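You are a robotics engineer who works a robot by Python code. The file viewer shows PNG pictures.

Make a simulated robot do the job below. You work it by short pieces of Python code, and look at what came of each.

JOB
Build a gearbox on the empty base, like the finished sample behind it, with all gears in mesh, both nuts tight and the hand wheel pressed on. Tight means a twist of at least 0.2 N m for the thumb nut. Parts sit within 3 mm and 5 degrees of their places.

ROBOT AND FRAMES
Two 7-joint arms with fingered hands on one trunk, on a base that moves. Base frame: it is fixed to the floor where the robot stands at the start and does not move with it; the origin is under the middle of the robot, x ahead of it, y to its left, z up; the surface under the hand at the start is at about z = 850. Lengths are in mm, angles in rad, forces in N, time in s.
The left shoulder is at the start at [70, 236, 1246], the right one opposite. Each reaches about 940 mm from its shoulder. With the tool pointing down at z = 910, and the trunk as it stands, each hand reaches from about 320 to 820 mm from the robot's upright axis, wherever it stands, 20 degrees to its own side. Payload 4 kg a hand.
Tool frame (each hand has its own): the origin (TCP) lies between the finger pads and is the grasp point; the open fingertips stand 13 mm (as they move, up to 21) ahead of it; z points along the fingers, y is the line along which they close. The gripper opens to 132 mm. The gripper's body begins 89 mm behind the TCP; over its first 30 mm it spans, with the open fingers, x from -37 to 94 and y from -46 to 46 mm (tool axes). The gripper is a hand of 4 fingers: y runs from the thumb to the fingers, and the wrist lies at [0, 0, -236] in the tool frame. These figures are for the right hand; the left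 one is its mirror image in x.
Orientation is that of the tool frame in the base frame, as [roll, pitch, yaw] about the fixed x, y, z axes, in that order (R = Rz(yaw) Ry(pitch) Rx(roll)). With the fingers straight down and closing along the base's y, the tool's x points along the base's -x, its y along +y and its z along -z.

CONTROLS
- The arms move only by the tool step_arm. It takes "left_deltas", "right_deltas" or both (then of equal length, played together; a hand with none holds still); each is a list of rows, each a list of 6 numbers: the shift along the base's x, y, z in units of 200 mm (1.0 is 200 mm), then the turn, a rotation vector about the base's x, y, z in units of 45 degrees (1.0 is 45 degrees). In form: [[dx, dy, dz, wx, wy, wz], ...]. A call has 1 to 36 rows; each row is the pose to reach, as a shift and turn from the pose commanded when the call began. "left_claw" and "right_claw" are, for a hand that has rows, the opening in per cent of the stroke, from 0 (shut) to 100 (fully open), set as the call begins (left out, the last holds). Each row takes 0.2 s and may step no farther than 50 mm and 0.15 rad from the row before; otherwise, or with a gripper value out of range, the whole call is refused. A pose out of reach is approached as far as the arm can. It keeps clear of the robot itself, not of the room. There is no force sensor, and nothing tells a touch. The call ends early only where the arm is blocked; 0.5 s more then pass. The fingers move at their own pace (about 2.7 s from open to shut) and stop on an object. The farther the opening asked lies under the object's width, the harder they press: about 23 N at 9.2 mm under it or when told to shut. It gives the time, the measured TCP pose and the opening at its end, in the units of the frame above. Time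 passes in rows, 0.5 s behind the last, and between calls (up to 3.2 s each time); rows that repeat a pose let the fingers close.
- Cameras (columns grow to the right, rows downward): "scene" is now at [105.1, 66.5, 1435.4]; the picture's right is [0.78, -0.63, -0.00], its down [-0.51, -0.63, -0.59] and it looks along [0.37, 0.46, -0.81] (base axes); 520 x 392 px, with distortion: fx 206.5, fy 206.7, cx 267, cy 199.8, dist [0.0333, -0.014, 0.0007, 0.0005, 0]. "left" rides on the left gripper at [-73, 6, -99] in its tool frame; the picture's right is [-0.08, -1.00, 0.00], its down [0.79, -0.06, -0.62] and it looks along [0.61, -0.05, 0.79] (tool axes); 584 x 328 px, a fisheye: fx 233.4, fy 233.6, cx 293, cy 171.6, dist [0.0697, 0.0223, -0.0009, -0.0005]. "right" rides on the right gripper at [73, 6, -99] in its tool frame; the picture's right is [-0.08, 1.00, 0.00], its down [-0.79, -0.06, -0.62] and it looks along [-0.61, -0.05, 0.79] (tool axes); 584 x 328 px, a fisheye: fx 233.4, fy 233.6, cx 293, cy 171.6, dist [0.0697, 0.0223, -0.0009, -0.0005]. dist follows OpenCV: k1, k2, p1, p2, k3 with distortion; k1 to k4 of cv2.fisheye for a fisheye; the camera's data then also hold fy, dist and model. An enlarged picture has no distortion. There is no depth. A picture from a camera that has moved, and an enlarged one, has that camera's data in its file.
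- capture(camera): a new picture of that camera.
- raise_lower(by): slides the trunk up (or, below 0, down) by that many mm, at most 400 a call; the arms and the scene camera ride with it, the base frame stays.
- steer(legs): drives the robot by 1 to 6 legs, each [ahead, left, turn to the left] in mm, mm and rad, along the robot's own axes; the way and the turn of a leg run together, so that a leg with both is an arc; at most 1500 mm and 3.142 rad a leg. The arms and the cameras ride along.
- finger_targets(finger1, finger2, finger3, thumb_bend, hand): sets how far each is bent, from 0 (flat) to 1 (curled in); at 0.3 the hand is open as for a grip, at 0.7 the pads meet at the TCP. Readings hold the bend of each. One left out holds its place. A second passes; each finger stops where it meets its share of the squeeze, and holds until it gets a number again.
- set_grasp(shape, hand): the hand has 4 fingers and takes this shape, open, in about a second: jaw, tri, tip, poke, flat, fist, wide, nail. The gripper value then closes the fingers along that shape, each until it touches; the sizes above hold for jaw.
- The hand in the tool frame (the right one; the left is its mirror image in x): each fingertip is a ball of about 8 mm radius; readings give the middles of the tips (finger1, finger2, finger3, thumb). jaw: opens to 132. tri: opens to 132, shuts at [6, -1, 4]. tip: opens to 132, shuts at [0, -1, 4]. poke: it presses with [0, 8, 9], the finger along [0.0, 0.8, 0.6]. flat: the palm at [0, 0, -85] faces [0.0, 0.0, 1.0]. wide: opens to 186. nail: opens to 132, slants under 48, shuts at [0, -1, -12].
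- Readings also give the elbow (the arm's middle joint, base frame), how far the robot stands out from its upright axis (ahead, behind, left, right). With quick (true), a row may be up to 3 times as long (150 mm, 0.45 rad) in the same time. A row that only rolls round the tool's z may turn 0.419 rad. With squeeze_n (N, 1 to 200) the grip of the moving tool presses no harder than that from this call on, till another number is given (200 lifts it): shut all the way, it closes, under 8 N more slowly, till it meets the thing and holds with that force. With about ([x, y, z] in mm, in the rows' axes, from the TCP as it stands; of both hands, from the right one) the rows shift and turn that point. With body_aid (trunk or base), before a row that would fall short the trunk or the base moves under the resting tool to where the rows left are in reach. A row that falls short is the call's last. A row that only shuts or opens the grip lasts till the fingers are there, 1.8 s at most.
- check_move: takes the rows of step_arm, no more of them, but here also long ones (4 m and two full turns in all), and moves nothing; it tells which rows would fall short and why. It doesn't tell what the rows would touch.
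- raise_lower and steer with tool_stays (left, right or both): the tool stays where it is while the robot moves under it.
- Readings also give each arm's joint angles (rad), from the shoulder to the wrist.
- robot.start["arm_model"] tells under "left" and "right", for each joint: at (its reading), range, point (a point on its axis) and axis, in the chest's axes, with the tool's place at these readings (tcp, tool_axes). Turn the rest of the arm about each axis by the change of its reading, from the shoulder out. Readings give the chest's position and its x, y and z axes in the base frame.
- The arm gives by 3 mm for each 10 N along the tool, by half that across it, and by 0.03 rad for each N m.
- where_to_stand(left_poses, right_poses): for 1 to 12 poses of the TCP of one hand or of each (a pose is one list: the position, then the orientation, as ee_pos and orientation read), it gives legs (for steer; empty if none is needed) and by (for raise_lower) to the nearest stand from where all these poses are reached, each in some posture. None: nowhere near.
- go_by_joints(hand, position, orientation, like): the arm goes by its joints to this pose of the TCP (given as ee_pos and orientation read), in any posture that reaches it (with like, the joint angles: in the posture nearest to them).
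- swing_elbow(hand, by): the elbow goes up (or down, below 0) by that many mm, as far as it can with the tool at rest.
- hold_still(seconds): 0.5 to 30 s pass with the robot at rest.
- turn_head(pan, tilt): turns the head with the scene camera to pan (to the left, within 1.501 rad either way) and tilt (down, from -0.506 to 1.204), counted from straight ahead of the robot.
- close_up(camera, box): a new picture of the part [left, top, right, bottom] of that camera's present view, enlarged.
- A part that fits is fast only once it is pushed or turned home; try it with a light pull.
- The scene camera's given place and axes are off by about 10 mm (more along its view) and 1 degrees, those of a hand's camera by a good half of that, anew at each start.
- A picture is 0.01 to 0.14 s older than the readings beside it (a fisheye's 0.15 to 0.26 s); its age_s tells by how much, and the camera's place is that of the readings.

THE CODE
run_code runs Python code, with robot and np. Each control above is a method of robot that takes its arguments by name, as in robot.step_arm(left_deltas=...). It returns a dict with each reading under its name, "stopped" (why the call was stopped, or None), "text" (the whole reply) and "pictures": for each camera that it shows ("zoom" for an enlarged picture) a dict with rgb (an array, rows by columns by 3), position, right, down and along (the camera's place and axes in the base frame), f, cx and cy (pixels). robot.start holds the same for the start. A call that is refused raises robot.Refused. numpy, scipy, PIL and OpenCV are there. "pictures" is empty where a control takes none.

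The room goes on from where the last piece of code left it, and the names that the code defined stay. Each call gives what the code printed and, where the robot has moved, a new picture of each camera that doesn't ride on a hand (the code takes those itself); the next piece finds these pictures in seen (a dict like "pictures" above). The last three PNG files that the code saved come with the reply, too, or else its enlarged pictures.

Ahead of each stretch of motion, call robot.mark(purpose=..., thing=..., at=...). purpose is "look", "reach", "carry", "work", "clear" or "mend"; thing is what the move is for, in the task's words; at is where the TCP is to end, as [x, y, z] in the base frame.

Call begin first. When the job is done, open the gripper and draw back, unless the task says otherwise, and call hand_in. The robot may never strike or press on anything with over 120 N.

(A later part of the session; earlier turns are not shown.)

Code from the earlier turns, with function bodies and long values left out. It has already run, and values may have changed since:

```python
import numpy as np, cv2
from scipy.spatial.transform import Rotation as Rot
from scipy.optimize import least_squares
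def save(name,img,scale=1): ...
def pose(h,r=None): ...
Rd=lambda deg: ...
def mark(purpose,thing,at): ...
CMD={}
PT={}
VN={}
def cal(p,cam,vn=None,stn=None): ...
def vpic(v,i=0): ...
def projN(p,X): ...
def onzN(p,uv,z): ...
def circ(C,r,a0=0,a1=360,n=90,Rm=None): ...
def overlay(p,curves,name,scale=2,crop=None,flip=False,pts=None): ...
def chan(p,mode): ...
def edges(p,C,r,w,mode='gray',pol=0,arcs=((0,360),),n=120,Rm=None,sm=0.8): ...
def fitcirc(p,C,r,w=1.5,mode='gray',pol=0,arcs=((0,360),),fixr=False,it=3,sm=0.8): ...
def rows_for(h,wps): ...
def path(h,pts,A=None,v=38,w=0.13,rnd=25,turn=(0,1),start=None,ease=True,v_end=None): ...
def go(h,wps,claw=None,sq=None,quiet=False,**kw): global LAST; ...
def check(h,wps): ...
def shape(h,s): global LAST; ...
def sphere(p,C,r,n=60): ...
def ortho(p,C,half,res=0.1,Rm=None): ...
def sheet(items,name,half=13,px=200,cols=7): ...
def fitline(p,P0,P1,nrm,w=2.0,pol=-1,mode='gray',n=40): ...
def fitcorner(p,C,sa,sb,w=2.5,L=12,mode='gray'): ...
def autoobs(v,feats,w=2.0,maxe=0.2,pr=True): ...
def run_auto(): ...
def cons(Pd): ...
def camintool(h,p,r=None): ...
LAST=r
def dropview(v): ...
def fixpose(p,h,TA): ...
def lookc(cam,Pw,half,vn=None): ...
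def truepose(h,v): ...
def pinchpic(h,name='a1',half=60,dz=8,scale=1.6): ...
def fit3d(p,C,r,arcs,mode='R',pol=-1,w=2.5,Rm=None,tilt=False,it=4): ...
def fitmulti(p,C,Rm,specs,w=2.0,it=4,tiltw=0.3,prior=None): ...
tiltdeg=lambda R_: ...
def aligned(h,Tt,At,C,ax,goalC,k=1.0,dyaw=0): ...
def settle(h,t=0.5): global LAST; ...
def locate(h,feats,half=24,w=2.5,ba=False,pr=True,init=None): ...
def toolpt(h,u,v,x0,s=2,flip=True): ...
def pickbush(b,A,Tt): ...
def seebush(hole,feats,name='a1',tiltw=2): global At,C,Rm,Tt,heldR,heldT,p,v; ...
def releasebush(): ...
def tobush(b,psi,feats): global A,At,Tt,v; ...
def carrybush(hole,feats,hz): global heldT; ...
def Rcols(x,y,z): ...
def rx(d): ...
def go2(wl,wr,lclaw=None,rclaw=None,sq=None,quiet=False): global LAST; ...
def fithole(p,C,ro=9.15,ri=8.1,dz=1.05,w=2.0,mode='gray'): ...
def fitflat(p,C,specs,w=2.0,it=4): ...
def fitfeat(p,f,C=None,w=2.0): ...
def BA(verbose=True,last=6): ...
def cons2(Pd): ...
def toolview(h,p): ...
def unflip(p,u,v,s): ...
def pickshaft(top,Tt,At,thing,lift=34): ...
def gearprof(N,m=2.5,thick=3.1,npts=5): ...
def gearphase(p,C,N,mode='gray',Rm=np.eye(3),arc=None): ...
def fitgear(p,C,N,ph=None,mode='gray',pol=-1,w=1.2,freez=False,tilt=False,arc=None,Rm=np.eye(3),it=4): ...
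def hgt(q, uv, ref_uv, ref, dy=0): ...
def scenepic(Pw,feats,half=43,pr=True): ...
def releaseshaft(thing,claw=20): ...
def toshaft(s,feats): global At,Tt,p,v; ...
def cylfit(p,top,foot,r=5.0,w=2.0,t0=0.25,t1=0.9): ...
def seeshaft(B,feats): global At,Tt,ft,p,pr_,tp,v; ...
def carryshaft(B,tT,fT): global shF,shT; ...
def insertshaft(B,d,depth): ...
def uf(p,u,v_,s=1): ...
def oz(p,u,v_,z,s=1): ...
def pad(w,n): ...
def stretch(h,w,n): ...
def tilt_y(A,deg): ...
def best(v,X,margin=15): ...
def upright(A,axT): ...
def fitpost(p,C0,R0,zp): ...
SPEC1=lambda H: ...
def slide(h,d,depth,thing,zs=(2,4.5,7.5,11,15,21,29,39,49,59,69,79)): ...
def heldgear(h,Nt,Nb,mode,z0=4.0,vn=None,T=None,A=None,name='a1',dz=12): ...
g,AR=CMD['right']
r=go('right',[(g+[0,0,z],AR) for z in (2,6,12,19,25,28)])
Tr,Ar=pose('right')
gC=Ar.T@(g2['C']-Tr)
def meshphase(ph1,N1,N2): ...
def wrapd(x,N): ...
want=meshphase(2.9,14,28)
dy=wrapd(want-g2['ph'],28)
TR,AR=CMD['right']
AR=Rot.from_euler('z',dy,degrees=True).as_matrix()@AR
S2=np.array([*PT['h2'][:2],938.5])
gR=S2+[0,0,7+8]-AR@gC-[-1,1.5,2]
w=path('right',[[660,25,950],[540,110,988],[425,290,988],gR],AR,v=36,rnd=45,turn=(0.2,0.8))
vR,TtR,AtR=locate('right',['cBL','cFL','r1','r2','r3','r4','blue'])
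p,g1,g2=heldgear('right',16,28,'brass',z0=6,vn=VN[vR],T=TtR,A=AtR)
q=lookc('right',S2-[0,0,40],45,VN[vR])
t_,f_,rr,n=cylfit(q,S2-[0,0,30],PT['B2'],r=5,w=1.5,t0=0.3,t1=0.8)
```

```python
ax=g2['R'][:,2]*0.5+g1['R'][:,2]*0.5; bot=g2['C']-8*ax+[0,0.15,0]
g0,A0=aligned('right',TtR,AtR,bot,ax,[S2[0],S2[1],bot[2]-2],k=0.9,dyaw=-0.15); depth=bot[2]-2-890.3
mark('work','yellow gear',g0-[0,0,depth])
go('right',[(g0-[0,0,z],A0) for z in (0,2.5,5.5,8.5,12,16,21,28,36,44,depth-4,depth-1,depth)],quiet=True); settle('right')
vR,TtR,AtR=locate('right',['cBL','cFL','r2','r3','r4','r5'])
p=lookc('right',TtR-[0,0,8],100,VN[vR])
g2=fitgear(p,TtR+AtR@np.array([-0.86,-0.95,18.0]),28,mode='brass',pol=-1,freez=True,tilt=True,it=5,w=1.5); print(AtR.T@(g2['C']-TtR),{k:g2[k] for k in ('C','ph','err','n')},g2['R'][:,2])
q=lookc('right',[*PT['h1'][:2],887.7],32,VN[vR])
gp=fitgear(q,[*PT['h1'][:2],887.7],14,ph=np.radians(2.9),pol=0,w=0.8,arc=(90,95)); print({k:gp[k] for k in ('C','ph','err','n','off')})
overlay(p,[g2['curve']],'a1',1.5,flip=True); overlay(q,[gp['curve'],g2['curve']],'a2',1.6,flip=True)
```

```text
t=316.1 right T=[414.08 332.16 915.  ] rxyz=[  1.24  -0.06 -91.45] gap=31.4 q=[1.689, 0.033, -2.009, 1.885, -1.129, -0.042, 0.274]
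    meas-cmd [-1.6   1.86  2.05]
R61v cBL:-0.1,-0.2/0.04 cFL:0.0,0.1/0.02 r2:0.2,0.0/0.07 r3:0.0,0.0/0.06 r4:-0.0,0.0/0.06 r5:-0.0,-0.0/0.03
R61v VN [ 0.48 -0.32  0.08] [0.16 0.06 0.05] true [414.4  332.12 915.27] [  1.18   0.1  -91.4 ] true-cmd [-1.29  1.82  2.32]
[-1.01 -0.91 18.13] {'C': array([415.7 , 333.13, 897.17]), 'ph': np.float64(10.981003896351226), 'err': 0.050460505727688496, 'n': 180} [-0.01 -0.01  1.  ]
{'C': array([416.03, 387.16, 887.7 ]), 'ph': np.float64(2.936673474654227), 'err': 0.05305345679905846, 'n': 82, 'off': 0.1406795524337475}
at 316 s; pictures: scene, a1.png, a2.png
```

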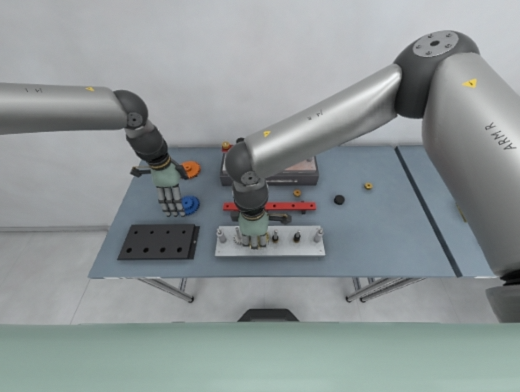

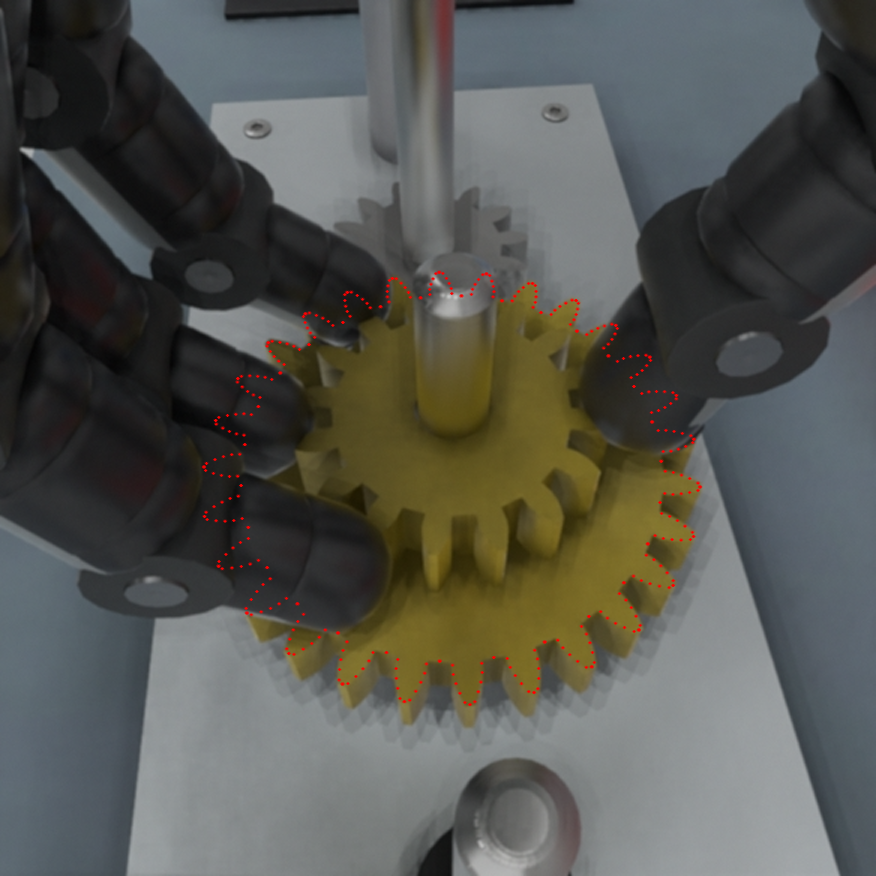

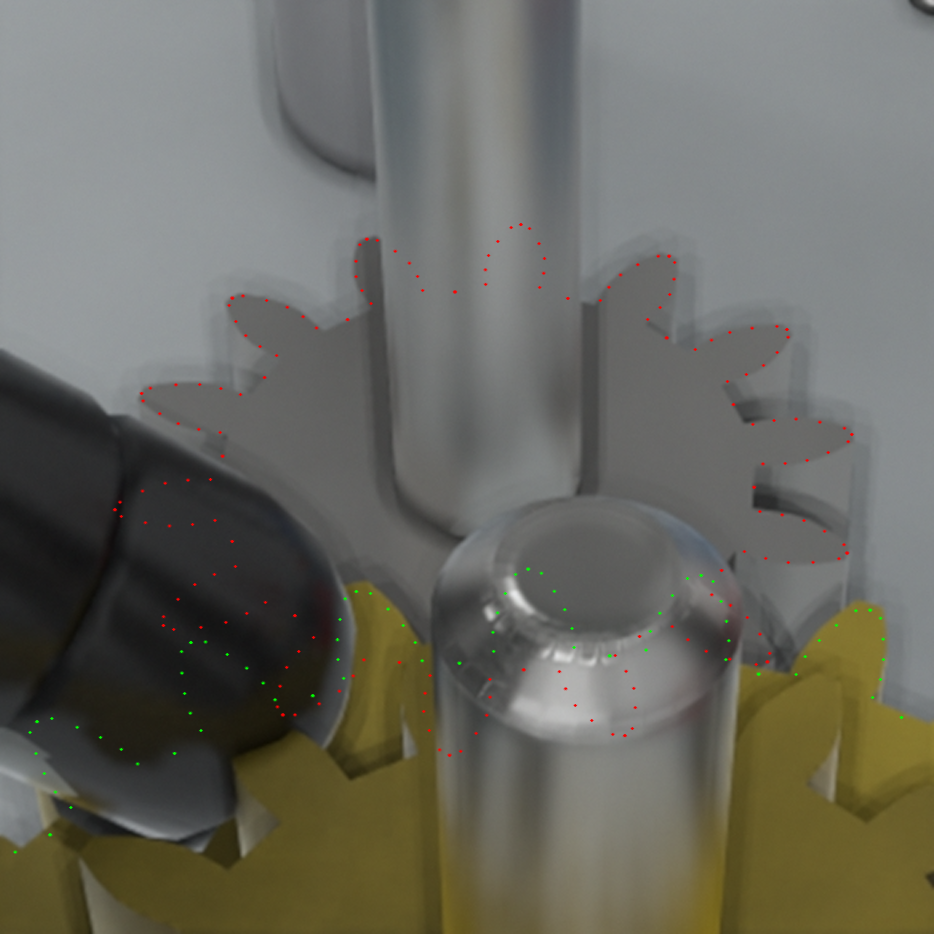

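```python
def Rz(d): return Rot.from_euler('z',d,degrees=True).as_matrix()
TR,AR=CMD['right']; TR=TR+[-0.2,0.6,0]; mark('work','yellow gear',TR-[0,0,12])
r=go('right',[(TR-[0,0,z],Rz(d)@AR) for z,d in ((0.7,.15),(1.7,.15),(2.5,.6),(3.2,-.3),(4.2,.15),(6.5,.15),(9,.15),(11,.15),(12.0,.15),(12.0,.15))])
vR,TtR,AtR=locate('right',['cBL','cFL','r3','r4','r5'])
p=lookc('right',TtR-[0,0,8],100,VN[vR])
g2=fitgear(p,TtR+AtR@np.array([-0.86,-0.95,18.0]),28,mode='brass',pol=-1,freez=True,tilt=True,it=5,w=1.5); print(AtR.T@(g2['C']-TtR),{k:g2[k] for k in ('C','ph','err','n')},g2['R'][:,2])
overlay(p,[g2['curve']],'a1',1.6,flip=True)
```

```text
t=318.2 right T=[413.6  333.26 906.5 ] rxyz=[  1.12  -0.17 -91.45] gap=31.4 q=[1.669, 0.026, -2.023, 1.862, -1.119, -0.054, 0.26]
    meas-cmd [-1.89  2.36  5.55] [-0.18  0.14 -0.32]
R62v cBL:-0.1,-0.1/0.03 cFL:0.0,0.0/0.04 r3:0.1,0.1/0.07 r4:0.0,-0.0/0.06 r5:-0.1,-0.0/0.06
R62v VN [ 1.37 -0.88 -2.23] [0.26 0.04 0.03] true [414.85 332.84 904.6 ] [  1.07   0.09 -91.42] true-cmd [-0.63  1.94  3.65]
[-0.92 -0.83 17.8 ] {'C': array([416.04, 333.76, 886.81]), 'ph': np.float64(10.94791933051249), 'err': 0.047445112517640525, 'n': 181} [-0.  0.  1.]
at 318 s; pictures: scene, a1.png
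```

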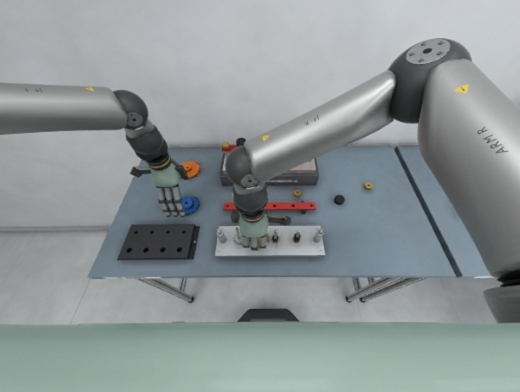

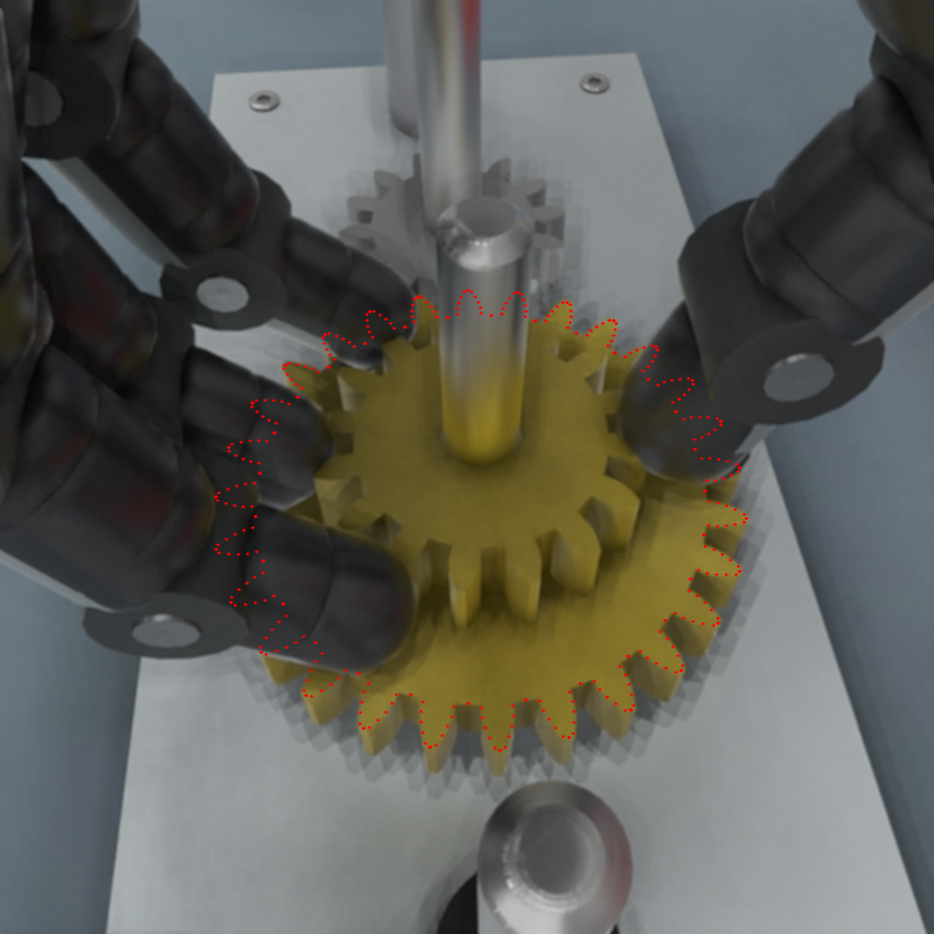

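```python
Tl,Al=pose('left'); p=lookc('left',PT['blue'],80)
Cb,rb,e_,E=fitcirc(p,PT['blue'],5.15,w=4,pol=1,fixr=True,it=5)
b1=fitgear(p,Cb,18,pol=0,freez=True); b2=fitgear(p,b1['C']-[0,0,12],32,mode='blue',pol=-1,freez=True)
for g_ in (b1,b2): print(g_['C']-Tl,g_['ph'],g_['err'])
TR,AR=CMD['right']; mark('clear','yellow gear',TR+[0,0,70])
go('right',[(TR+[0,0,1],AR),(TR+[0,0,1.8],AR),(TR+[0,0,2.6],AR),(TR+[0,0,5],AR)],claw=46,quiet=True)
gR=np.array([640.5,-88,905]); wr=path('right',[[TR[0],TR[1],985],[500,150,985],[630,-70,940],gR],Rd(-90),v=42,rnd=35)
TL,AL=CMD['left']; A=Rz(8.4)@AL; gL=TL+(b2['C']-Tl)+[0,0,22]-A@np.array([0,-1.5,0])
wl=path('left',[gL+[0,0,16],gL],A,v=8,rnd=6,turn=(0,0.6)); n=len(wr); print(len(wl),n)
mark('reach','blue gear',gL); go2(stretch('left',wl,n),wr,lclaw=48,quiet=True); shape('right','nail')
p,b1,b2=heldgear('left',18,32,'blue',z0=10); print(LAST['left_fingertips'])
```

```text
[ -0.82  -1.95 -55.29] 18.41217774710717 0.031354156197689734
[ -0.85  -1.57 -66.68] 4.015620392767414 0.04526393851984531
8 16
[[23.4, 99.6, -10.0], [0.5, 73.9, 6.0], [-22.9, 100.2, -9.6], [0.3, -72.9, 5.1]] [0.05, 0.3, 0.05, 0.31] 131.8
[ 0.1  -3.5   9.58] [559.19 590.11 871.  ] {'ph': 18.38, 'err': 0.04, 'n': 184.0, 'off': 0.24} [ 0. -0.  1.]
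[-0.31 -3.52 21.13] [559.09 590.5  859.45] {'ph': 3.97, 'err': 0.03, 'n': 373.0, 'off': 0.22} [ 0. -0.  1.]
[[-22.5, 38.5, 4.5], [0.3, 40.2, 5.1], [22.7, 40.6, 5.0], [-0.3, -41.3, 4.6]]
at 325 s; pictures: scene, a1.png
```

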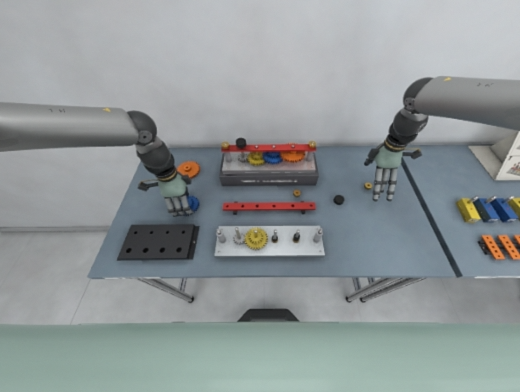

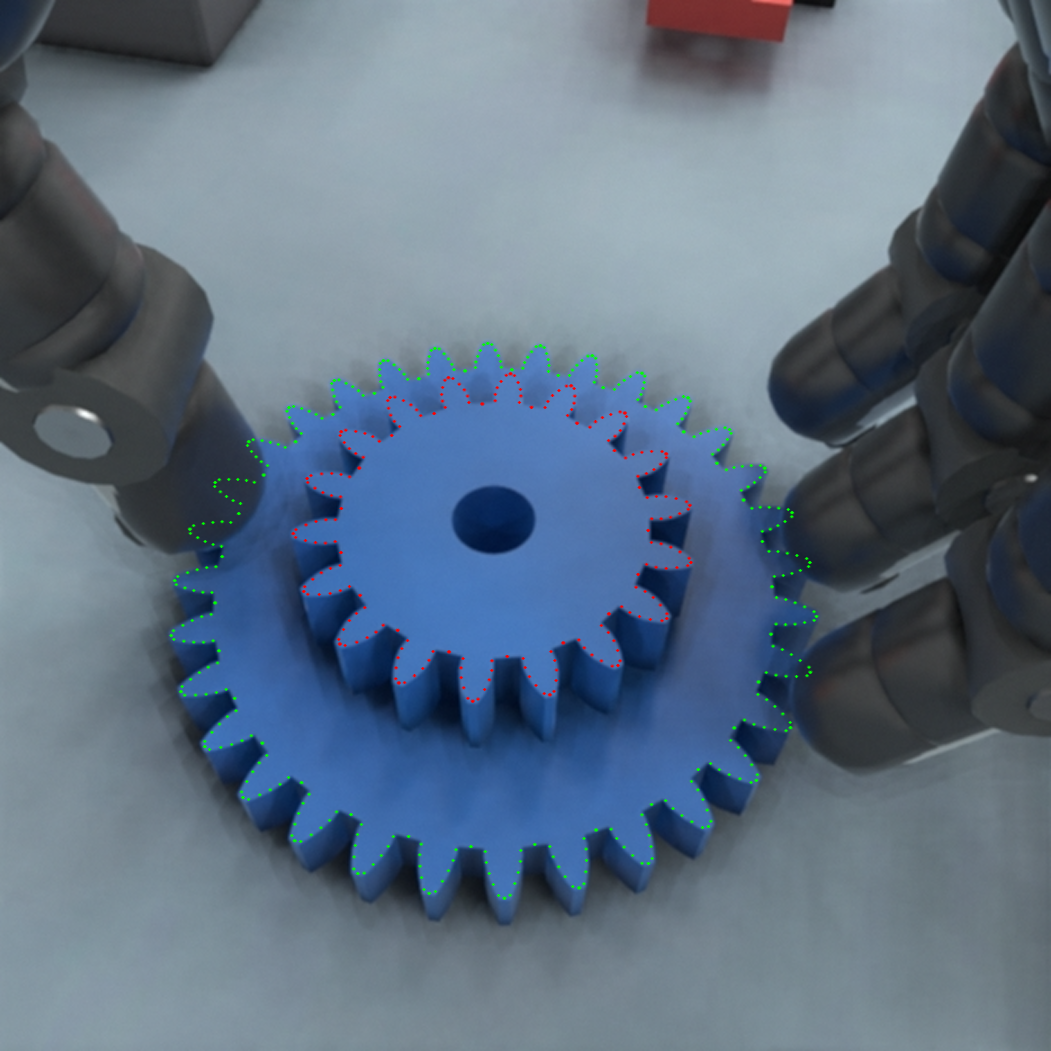

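```python
TL,AL=CMD['left']; g=TL+AL@np.array([-0.3,-2.2,0]); 
go('left',[(g-[0,0,.5],AL),(g-[0,0,2.2],AL),(g-[0,0,3.7],AL)],claw=42,quiet=True); g=g-[0,0,3.7]
r=go('left',[(g,AL)]*6,claw=0,sq=14); print(r['left_fingertips'])
p,b1,b2=heldgear('left',18,32,'blue',z0=6,name='a0')
ft_=np.array(r['left_fingertips'])
if ft_[1,1]-ft_[3,1]<66 and max(ft_[0,1],ft_[2,1])<24:
    mark('carry','blue gear',g+[0,0,28]); r=go('left',[(g+[0,0,z],AL) for z in (2,6,12,19,25,28)]); print(r['left_fingertips'])
    p,b1,b2=heldgear('left',18,32,'blue',z0=6)
```

```text
t=327.7 left T=[558.81 589.86 877.1 ] rxyz=[ -0.32  -0.06 -81.59] gap=37.8 q=[1.686, 0.728, -2.196, 1.621, -1.018, 0.061, -0.539]
    meas-cmd [ 0.71 -0.37  0.48] [-0.1   0.31  0.01]
[[-23.4, 19.7, 4.6], [0.8, 29.0, 5.5], [22.5, 20.3, 5.3], [-0.2, -32.2, 2.9]]
[ 0.3  -0.98  6.09] [559.79 589.69 871.01] {'ph': 18.15, 'err': 0.04, 'n': 167.0, 'off': 0.24} [ 0. -0.  1.]
[-0.11 -1.   17.66] [559.69 590.08 859.44] {'ph': 3.81, 'err': 0.03, 'n': 264.0, 'off': 0.23} [ 0. -0.  1.]
t=329.3 left T=[558.36 588.64 905.  ] rxyz=[ -0.32  -0.06 -81.59] gap=36.5 q=[1.738, 0.75, -2.176, 1.665, -1.07, 0.08, -0.525]
    meas-cmd [ 0.26 -1.59  0.38] [-0.1   0.31  0.01]
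[[-23.4, 19.7, 4.6], [0.8, 29.0, 5.5], [22.5, 20.3, 5.3], [-0.1, -31.1, 3.1]]
[ 0.34 -0.86  6.47] [559.22 588.42 898.53] {'ph': 18.21, 'err': 0.04, 'n': 168.0, 'off': 0.24} [0.01 0.   1.  ]
[-0.04 -0.74 18.11] [558.98 588.75 886.89] {'ph': 3.8, 'err': 0.04, 'n': 248.0, 'off': 0.22} [0.01 0.   1.  ]
at 329 s; pictures: scene, a0.png, a1.png
```

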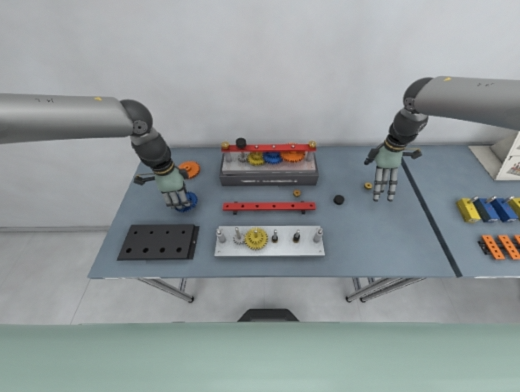

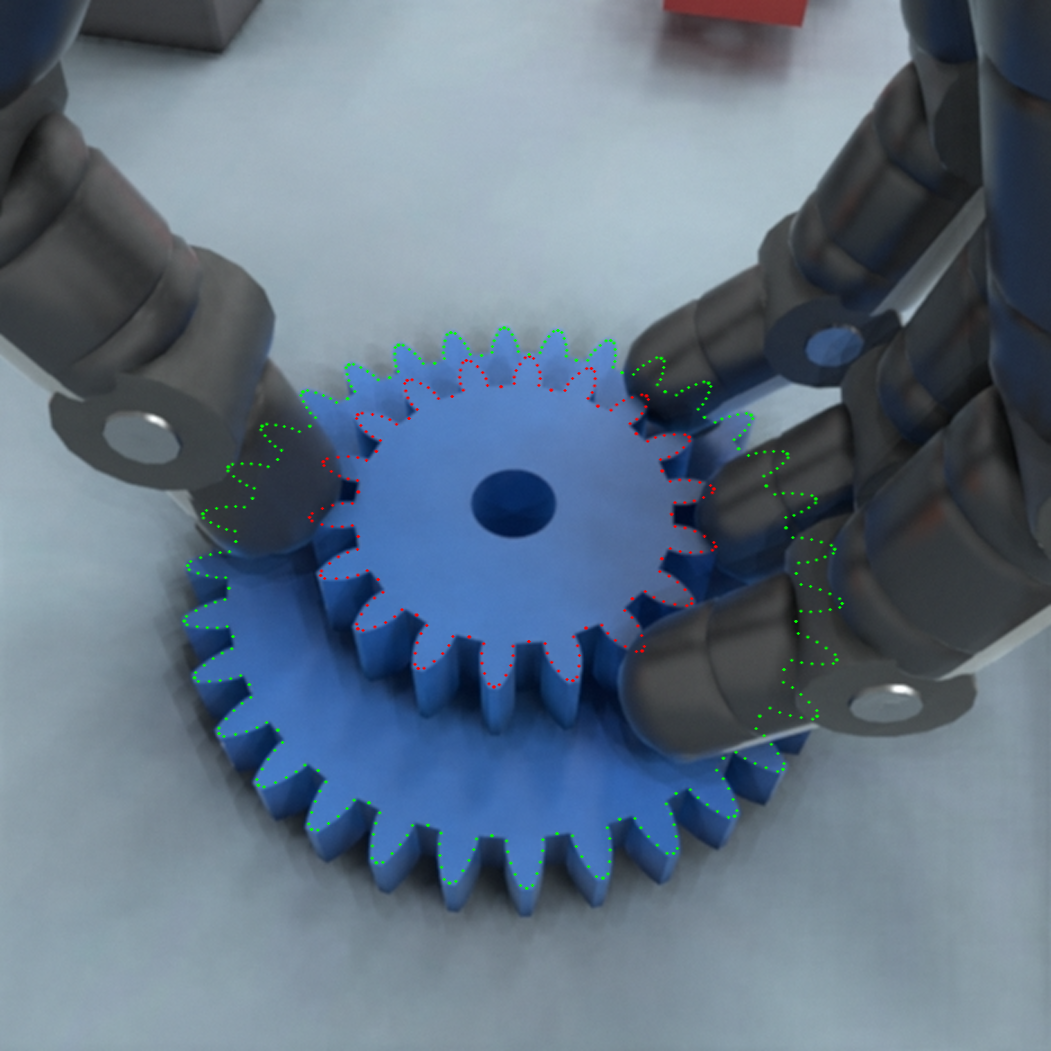

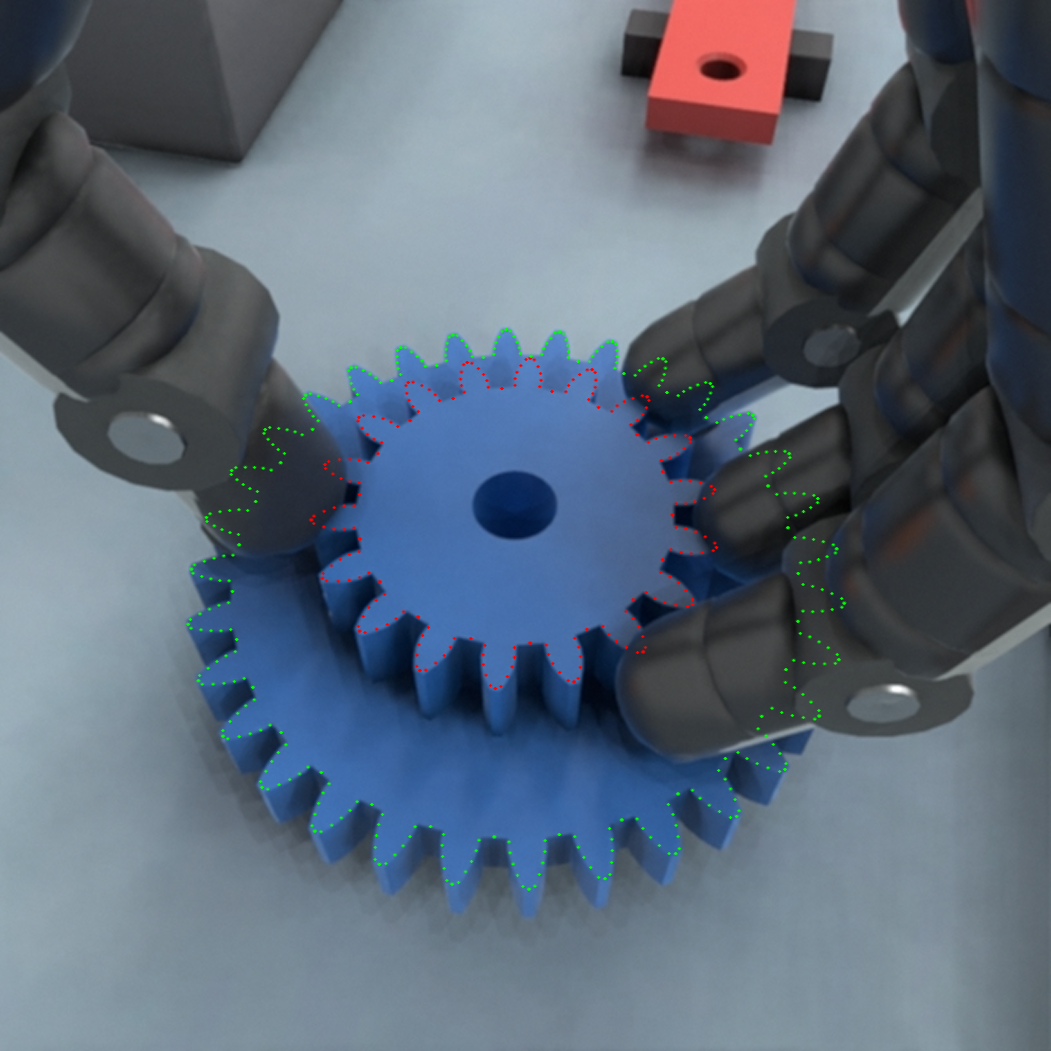

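```python
Tl,Al=pose('left'); gC=Al.T@(b2['C']-Tl)+[0.15,0,0.3]; gAx=Al.T@b2['R'][:,2]
want=meshphase(11.0,16,32); dy=wrapd(want-b2['ph'],32); print(want,dy)
TL,AL=CMD['left']; AL=Rot.from_euler('y',-1.0,degrees=True).as_matrix()@Rz(dy)@AL
S3=np.array([*PT['h3'][:2],938.5]); gL=S3+[0,0,6.5+10]-AL@gC-[0.3,0.3,1]; mark('carry','blue gear',gL)
w=path('left',[[525,520,955],[485,330,985],[424,281,984],gL],AL,v=38,rnd=40,turn=(0.2,0.8)); print(len(w),check('left',w))
go('left',w+[w[-1]]*2,quiet=True)
vL,TtL,AtL=locate('left',['cBR','cFR','r4','r5','r6','r3'])
p,b1,b2=heldgear('left',18,32,'blue',z0=6.7,vn=VN[vL],T=TtL,A=AtL); print('off',b2['C']-S3)
```

```text
0.125 -3.6721775968443424
13 every row is in reach
left fingertips at the last pose, as now bent (base frame): [[233.0, 432.0, 967.0], [236.0, 408.0, 967.0], [255.0, 392.0, 967.0], [288.0, 437.0, 970.0]]
L63v cBR:-0.0,-0.0/0.04 cFR:1.0,0.6/0.35! r4:0.0,-0.1/0.05 r5:0.1,0.1/0.06 r6:-0.6,0.4/0.20! r3:-0.1,-0.0/0.08
L63v VN [ 1.12 -0.48 -1.13] [ 0.02 -0.    0.05] true [415.43 273.43 971.84] [  0.9    0.08 -85.1 ] true-cmd [ 1.33 -0.55 -0.55]
[ 0.46 -0.98  6.79] [416.55 273.07 965.06] {'ph': 14.53, 'err': 0.05, 'n': 171.0, 'off': 0.25} [ 0.01 -0.01  1.  ]
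[ 0.07 -0.75 18.5 ] [416.47 273.48 953.36] {'ph': 0.18, 'err': 0.06, 'n': 250.0, 'off': 0.19} [ 0.   -0.01  1.  ]
off [ 1.01 -0.75 14.86]
at 332 s; pictures: scene, a1.png
```

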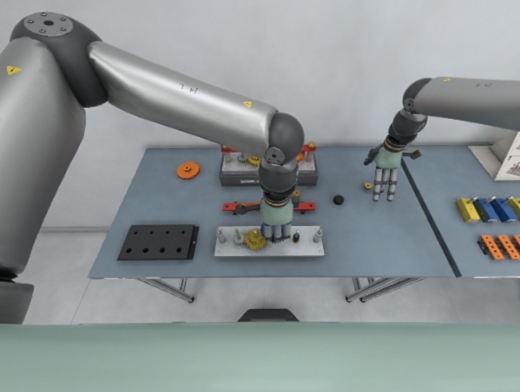

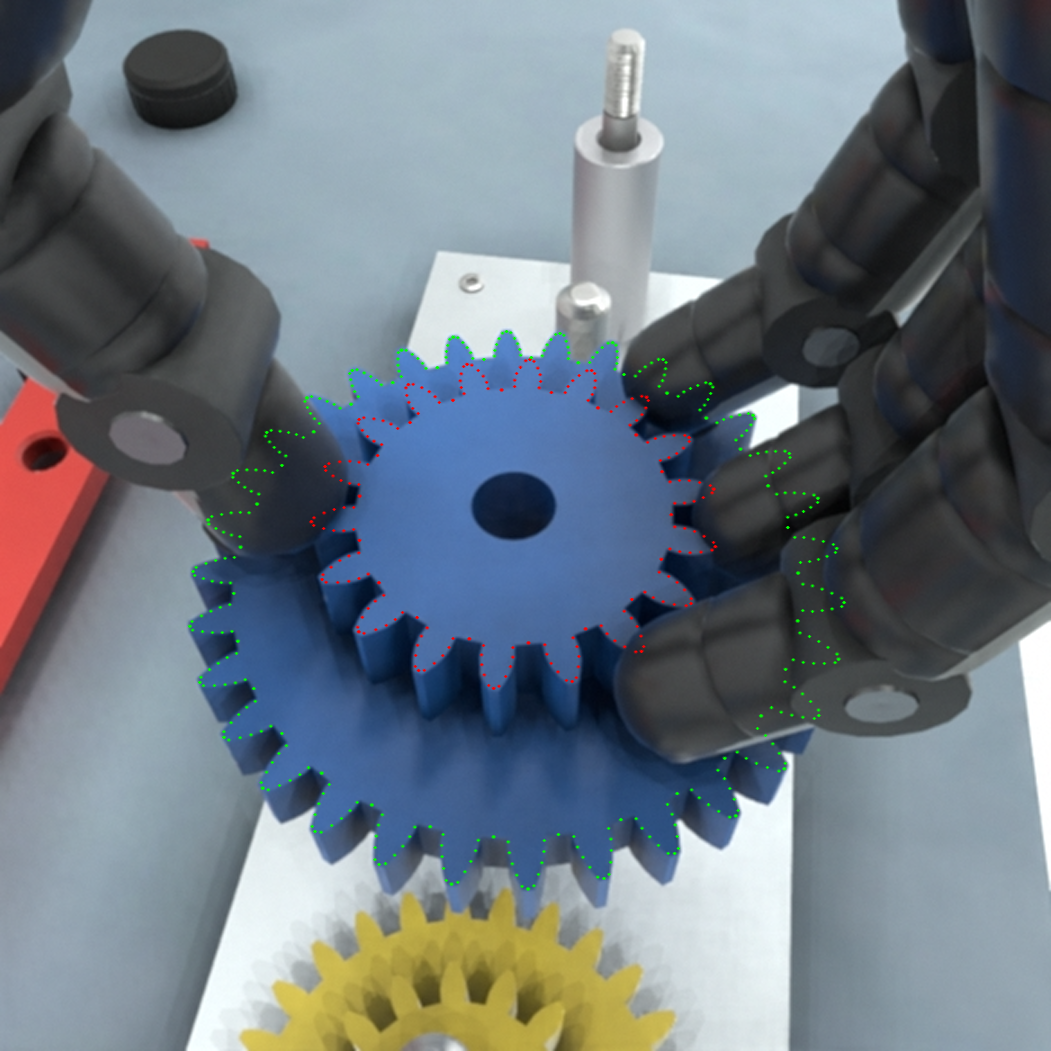

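```python
q=lookc('left',[*PT['h2'][:2],898],62,VN[vL])
gy=fitgear(q,[*PT['h2'][:2],898.3],16,ph=np.radians(11),pol=0,w=1.0); gy2=fitgear(q,[*PT['h2'][:2],886.8],28,ph=np.radians(11),mode='brass',pol=-1,w=1.0,freez=True)
for g_ in (gy,gy2): print({k:g_[k] for k in ('C','ph','err','n','off')})
overlay(q,[gy['curve'],gy2['curve']],'a0',1.3,flip=True)
want=meshphase(gy['ph'],16,32); dy=wrapd(want-b2['ph'],32); print(want,dy); assert abs(dy)<1.5
ax=b2['R'][:,2]*0.5+b1['R'][:,2]*0.5; bot=b2['C']-10*ax+[0,-0.15,0]
g0,A0=aligned('left',TtL,AtL,bot,ax,[S3[0],S3[1],bot[2]-1],k=0.8,dyaw=dy); depth=bot[2]-1-901.0
mark('work','blue gear',g0-[0,0,depth])
w=[(g0-[0,0,z],A0) for z in (0,2,4.5,7.5,11,15,20,27,34,depth-3,depth-.7,depth,depth,depth)]
go('left',w,quiet=True)
vL,TtL,AtL=locate('left',['cBR','cFR','r4','r5','r3'])
p=lookc('left',TtL-[0,0,8],110,VN[vL])
b2=fitgear(p,TtL+AtL@np.array([0.1,-0.75,18.5]),32,mode='blue',pol=-1,freez=True,tilt=True,it=5,w=1.5); print(AtL.T@(b2['C']-TtL),{k:b2[k] for k in ('C','ph','err','n')},b2['R'][:,2])
q=lookc('left',[415.5,314,903],45,VN[vL])
overlay(p,[b2['curve']],'a1',1.5,flip=True); overlay(q,[gy['curve'],b2['curve']-[0,0,10]],'a2',1.6,flip=True)
```

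```text
{'C': array([415.91, 333.17, 898.3 ]), 'ph': np.float64(11.867905600883969), 'err': 0.05553489132260782, 'n': 168, 'off': 0.18623427837544995}
{'C': array([415.89, 333.17, 886.12]), 'ph': np.float64(11.824956249968544), 'err': 0.026592751086677774, 'n': 343, 'off': 0.1735912007262147}
10.941047199558014 -0.49381912178647625
STOPPED stopped in row 10 (left hand): the arm was blocked; the commanded pose is now the measured one
t=334.9 left T=[422.95 272.71 963.4 ] rxyz=[  3.3   -0.69 -85.43] gap=7.3 q=[1.747, 0.098, -1.904, 1.969, -1.222, -0.023, 0.36]
    meas-cmd [ 9.91 -2.26 33.37] [-0.14 -2.16  0.35]
time: 334.9
left_ee_pos: [270.3, 424.5, 963.4]
left_orientation: [-3.084, -0.012, -1.06]
left_finger_gap: 7.3
left_shape: jaw
left_bend: [0.68, 0.61, 0.66, 0.7]
left_fingertips: [[-22.9, 11.0, 6.2], [-0.3, 22.6, 5.4], [24.2, 13.1, 5.5], [0.1, -11.4, 4.0]]
left_joint angles: [1.747, 0.098, -1.904, 1.969, -1.222, -0.023, 0.36]
left_elbow: [169.7, 670.3, 1377.3]
right_ee_pos: [617.4, 189.3, 904.2]
right_orientation: [3.141, 0.003, -1.143]
right_finger_gap: 132.1
right_shape: nail
right_bend: [0.02, 0.3, 0.02, 0.29]
right_fingertips: [[22.4, 102.4, -13.1], [0.5, 73.9, 6.0], [-23.3, 101.6, -11.9], [0.7, -76.7, 4.7]]
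right_joint angles: [1.674, 0.682, -2.187, 1.171, -1.079, 0.279, -1.035]
right_elbow: [399.3, 31.5, 1338.7]
left joints allow a turn about the tool's z of: [3.491, -2.618]
trunk travel left (down, up): [-806.0, 134.0]
robot x, y, heading: [-105.8, 281.7, 0.433]
stands out: [708.0, 288.0, 313.0, 517.0]
chest position: [-99.3, 282.2, 1326.8]
chest axes: [[0.9091, 0.4165, -0.0046], [-0.4165, 0.9091, 0.0015], [0.0048, 0.0006, 1.0]]
head pan, tilt: [0.0, 0.981]
stopped in row 10 (left hand): the arm was blocked; the commanded pose is now the measured one
Traceback (most recent call last):
  File "code161", line 11, in <module>
    go('left',w,quiet=True)
    ~~^^^^^^^^^^^^^^^^^^^^^
  File "code27", line 38, in go
    if r.get('stopped'): print(r['text']); raise RuntimeError('stopped')
                                           ^^^^^^^^^^^^^^^^^^^^^^^^^^^^^
RuntimeError: stopped
at 335 s; pictures: scene, a0.png
```

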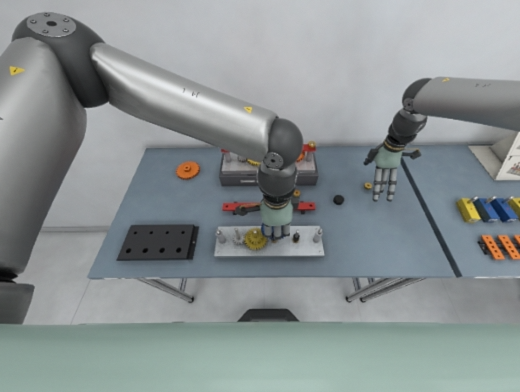

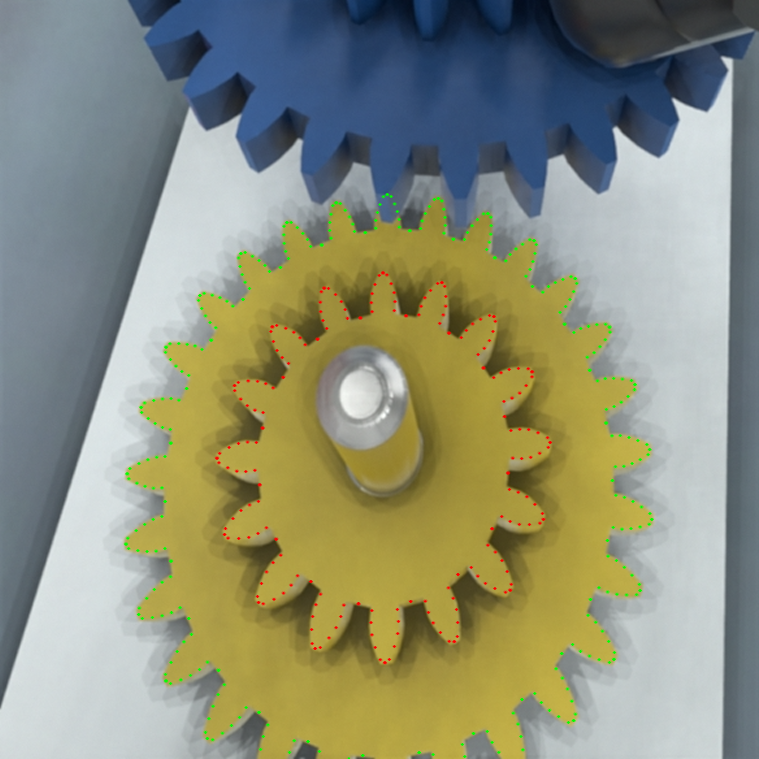

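```python
CMD['left']=pose('left')
pl=robot.capture(camera='left')['pictures']['left']; save('a0',pl['rgb'][::-1,::-1],2)
pinchpic('left','a1',100,-15,1.7)
q=lookc('right',[415,274,935],25); save('a2',q['rgb'][::-1,::-1],1.7)
```

```text
at 335 s; pictures: a0.png, a1.png, a2.png
```

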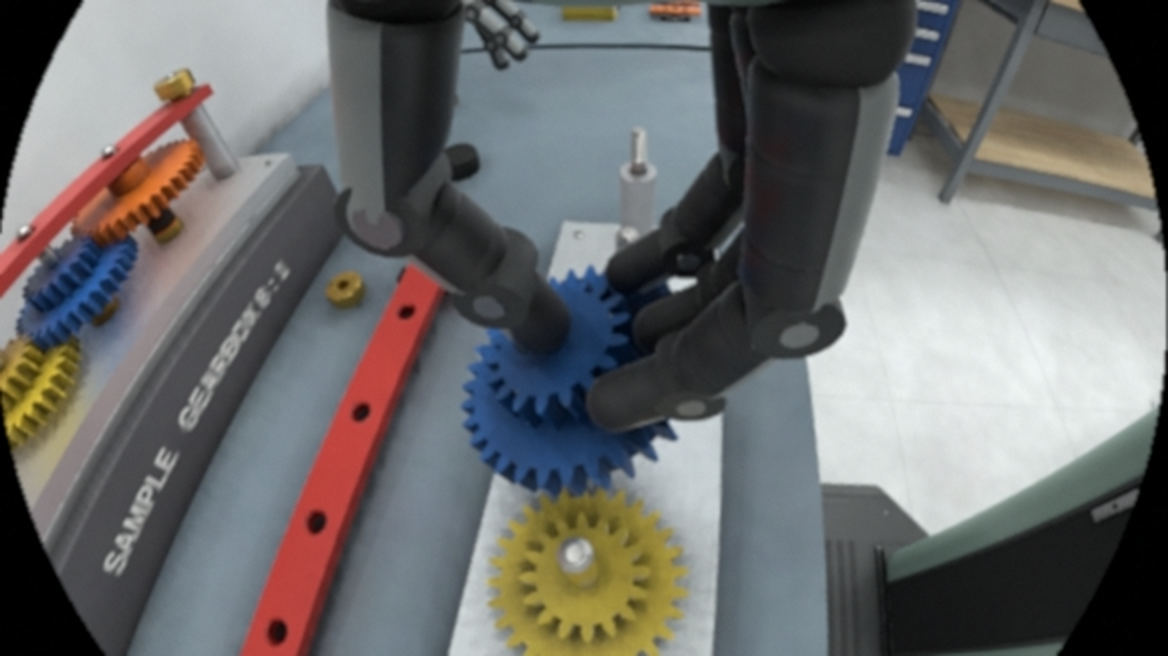

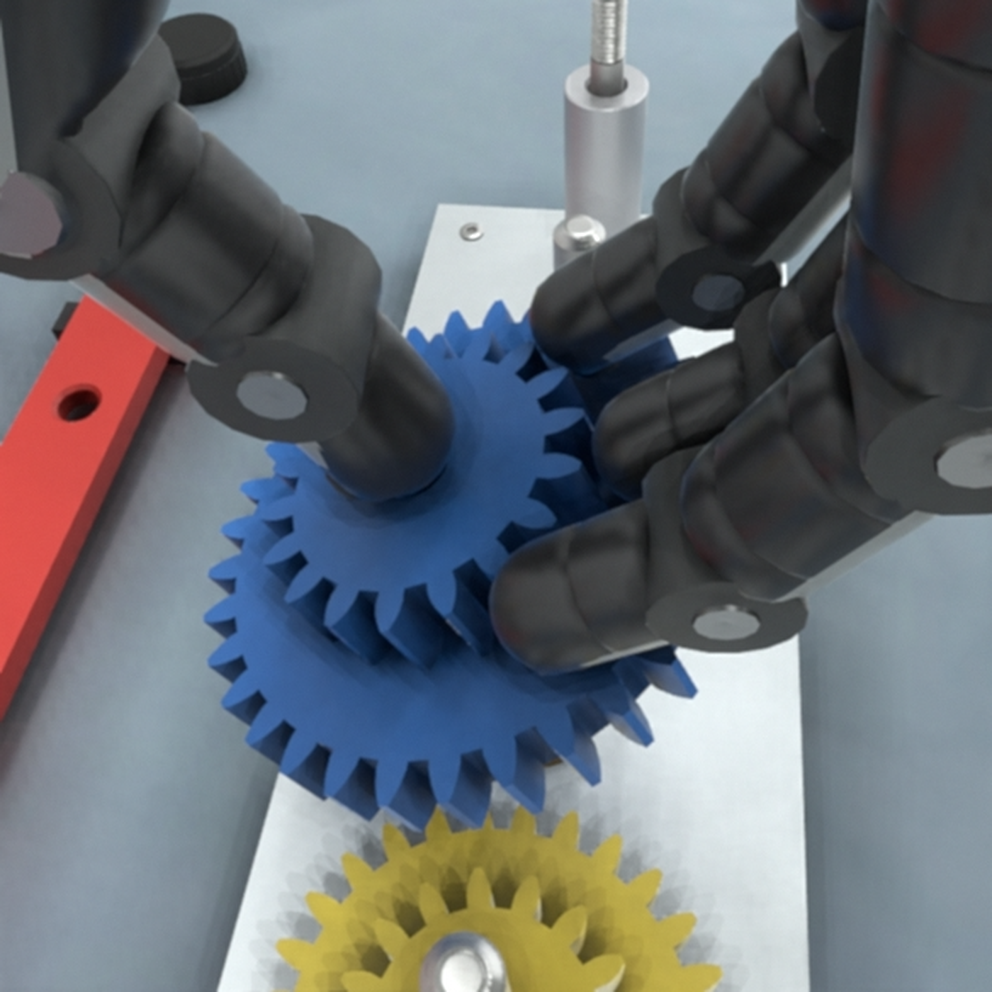

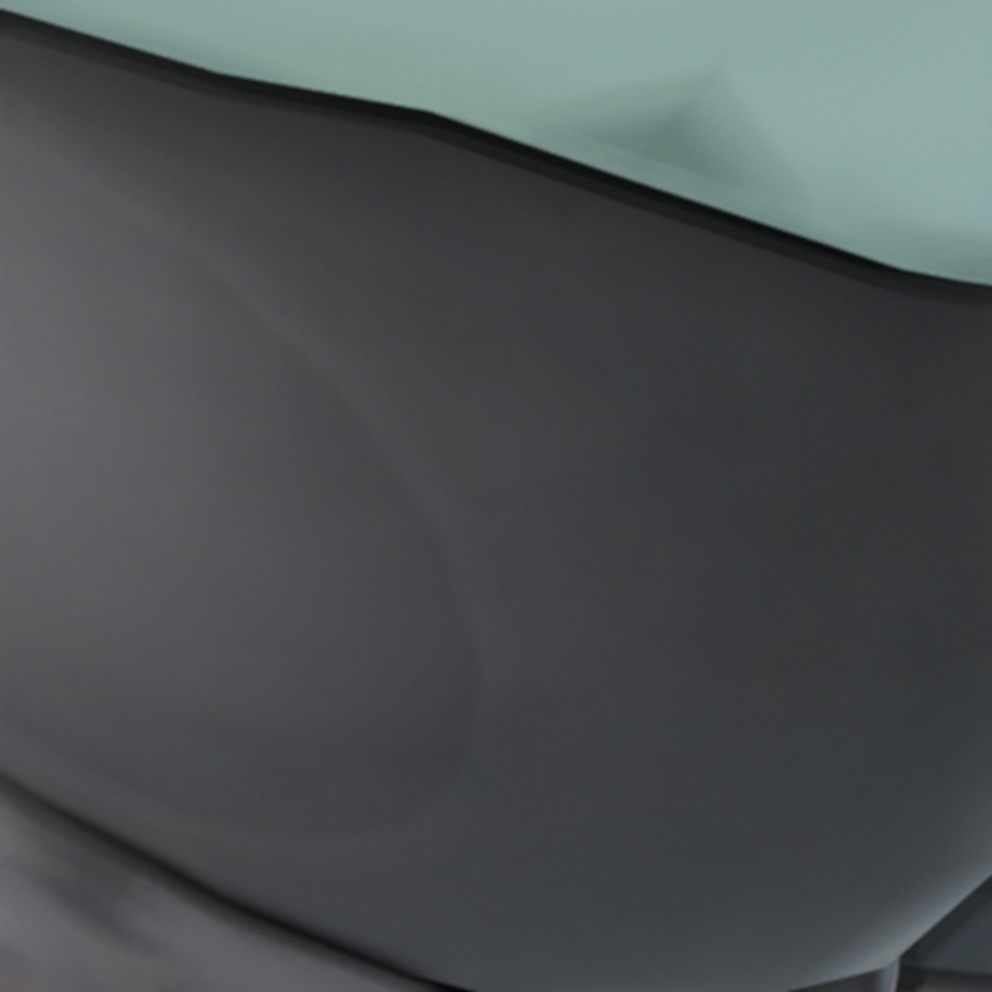

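```python
vL,TtL,AtL=locate('left',['cBR','r4','r5','r3','r2'])
p=lookc('left',TtL-[0,0,15],100,VN[vL]); s=1.7
# tooth tips of the big wheel's top face, picked in the picture
tipsB=[(245,487),(223,527),(209,574),(205,620),(208,662),(223,703),(247,741),(282,771),(327,795),(377,807),(433,809),(490,803),(541,784),(595,756),(646,716),(686,664)]
tipsP=[(262,513),(266,558),(288,598),(329,622),(381,626),(440,610),(497,572),(553,521),(578,466),(584,415),(567,373),(536,345)]
def tipfit(p,sets,C0,rv0,s):
    def f(x):
        R_=Rot.from_rotvec([x[3],x[4],0]).as_matrix(); o=[]
        for (pts,N,dz,sg),ph in zip(sets,x[5:]):
            t=ph+sg*np.arange(len(pts))*2*np.pi/N; r_=N*1.25+2.5
            X=x[:3]+np.c_[r_*np.cos(t),r_*np.sin(t),np.full(len(t),dz)]@R_.T
            uv=np.array([(np.array(unflip(p,u,v_,s))+.5)/s-.5 for u,v_ in pts]); o.append((projN(p,X)-uv).ravel())
        return np.concatenate(o)
    S=least_squares(f,np.r_[C0,rv0,[0.0]*len(sets)],loss='soft_l1',f_scale=2); return S
S=tipfit(p,[(tipsB,32,0,1),(tipsP,18,11.6,1)],[420,274,945],[0,0.4],s); print(S.x,np.abs(S.fun).mean())
Rg=Rot.from_rotvec([S.x[3],S.x[4],0]).as_matrix()
b2=fitgear(p,S.x[:3],32,ph=S.x[5],mode='blue',pol=0,freez=True,tilt=True,Rm=Rg,it=4,w=1.0); b1=fitgear(p,S.x[:3]+11.6*Rg[:,2],18,ph=S.x[6],pol=0,freez=True,tilt=True,Rm=Rg,it=4,w=1.0)
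for g_ in (b1,b2): print({k:g_[k] for k in ('C','ph','err','n')},g_['R'][:,2])
n_=b2['R'][:,2]; bot=b2['C']-10*n_; print('bore mouth',bot,'shaft tip in gear frame',b2['R'].T@(S3-bot), S3-bot)
overlay(p,[b1['curve'],b2['curve'],circ(bot,5.15,Rm=b2['R']),circ(S3,2.5),circ([*PT['h4'][:2],938.5],2.5),circ([*PT['h2'][:2],938.5],2.5)],'a1',1.7,flip=True)
ps=lookc('scene',[415,274,935],24); save('a2',ps['rgb'],1.7)
```

```text
L64v cBR:0.0,-0.1/0.03 r4:-0.0,-0.0/0.06 r5:-0.1,0.2/0.06 r3:-0.1,0.0/0.08 r2:0.1,-0.0/0.07
L64v VN [-2.43  0.91  4.27] [ 0.1  -0.34 -0.06] true [421.04 273.79 967.63] [  3.64  -0.61 -85.5 ] true-cmd [-1.91  1.08  4.23]
[427.75 273.94 941.99   0.     0.38  -0.27   0.21] 4.071423731691531
{'C': array([432.37, 272.95, 952.65]), 'ph': np.float64(13.062934912074132), 'err': 0.05153320572486669, 'n': 162} [0.34 0.02 0.94]
{'C': array([428.61, 273.08, 940.45]), 'ph': np.float64(7.090490047163417), 'err': 0.17025916303804214, 'n': 173} [ 0.38 -0.    0.92]
bore mouth [424.79 273.12 931.2 ] shaft tip in gear frame [-11.29  -1.94   3.18] [-9.33  1.11  7.3 ]
at 335 s; pictures: a1.png, a2.png
```

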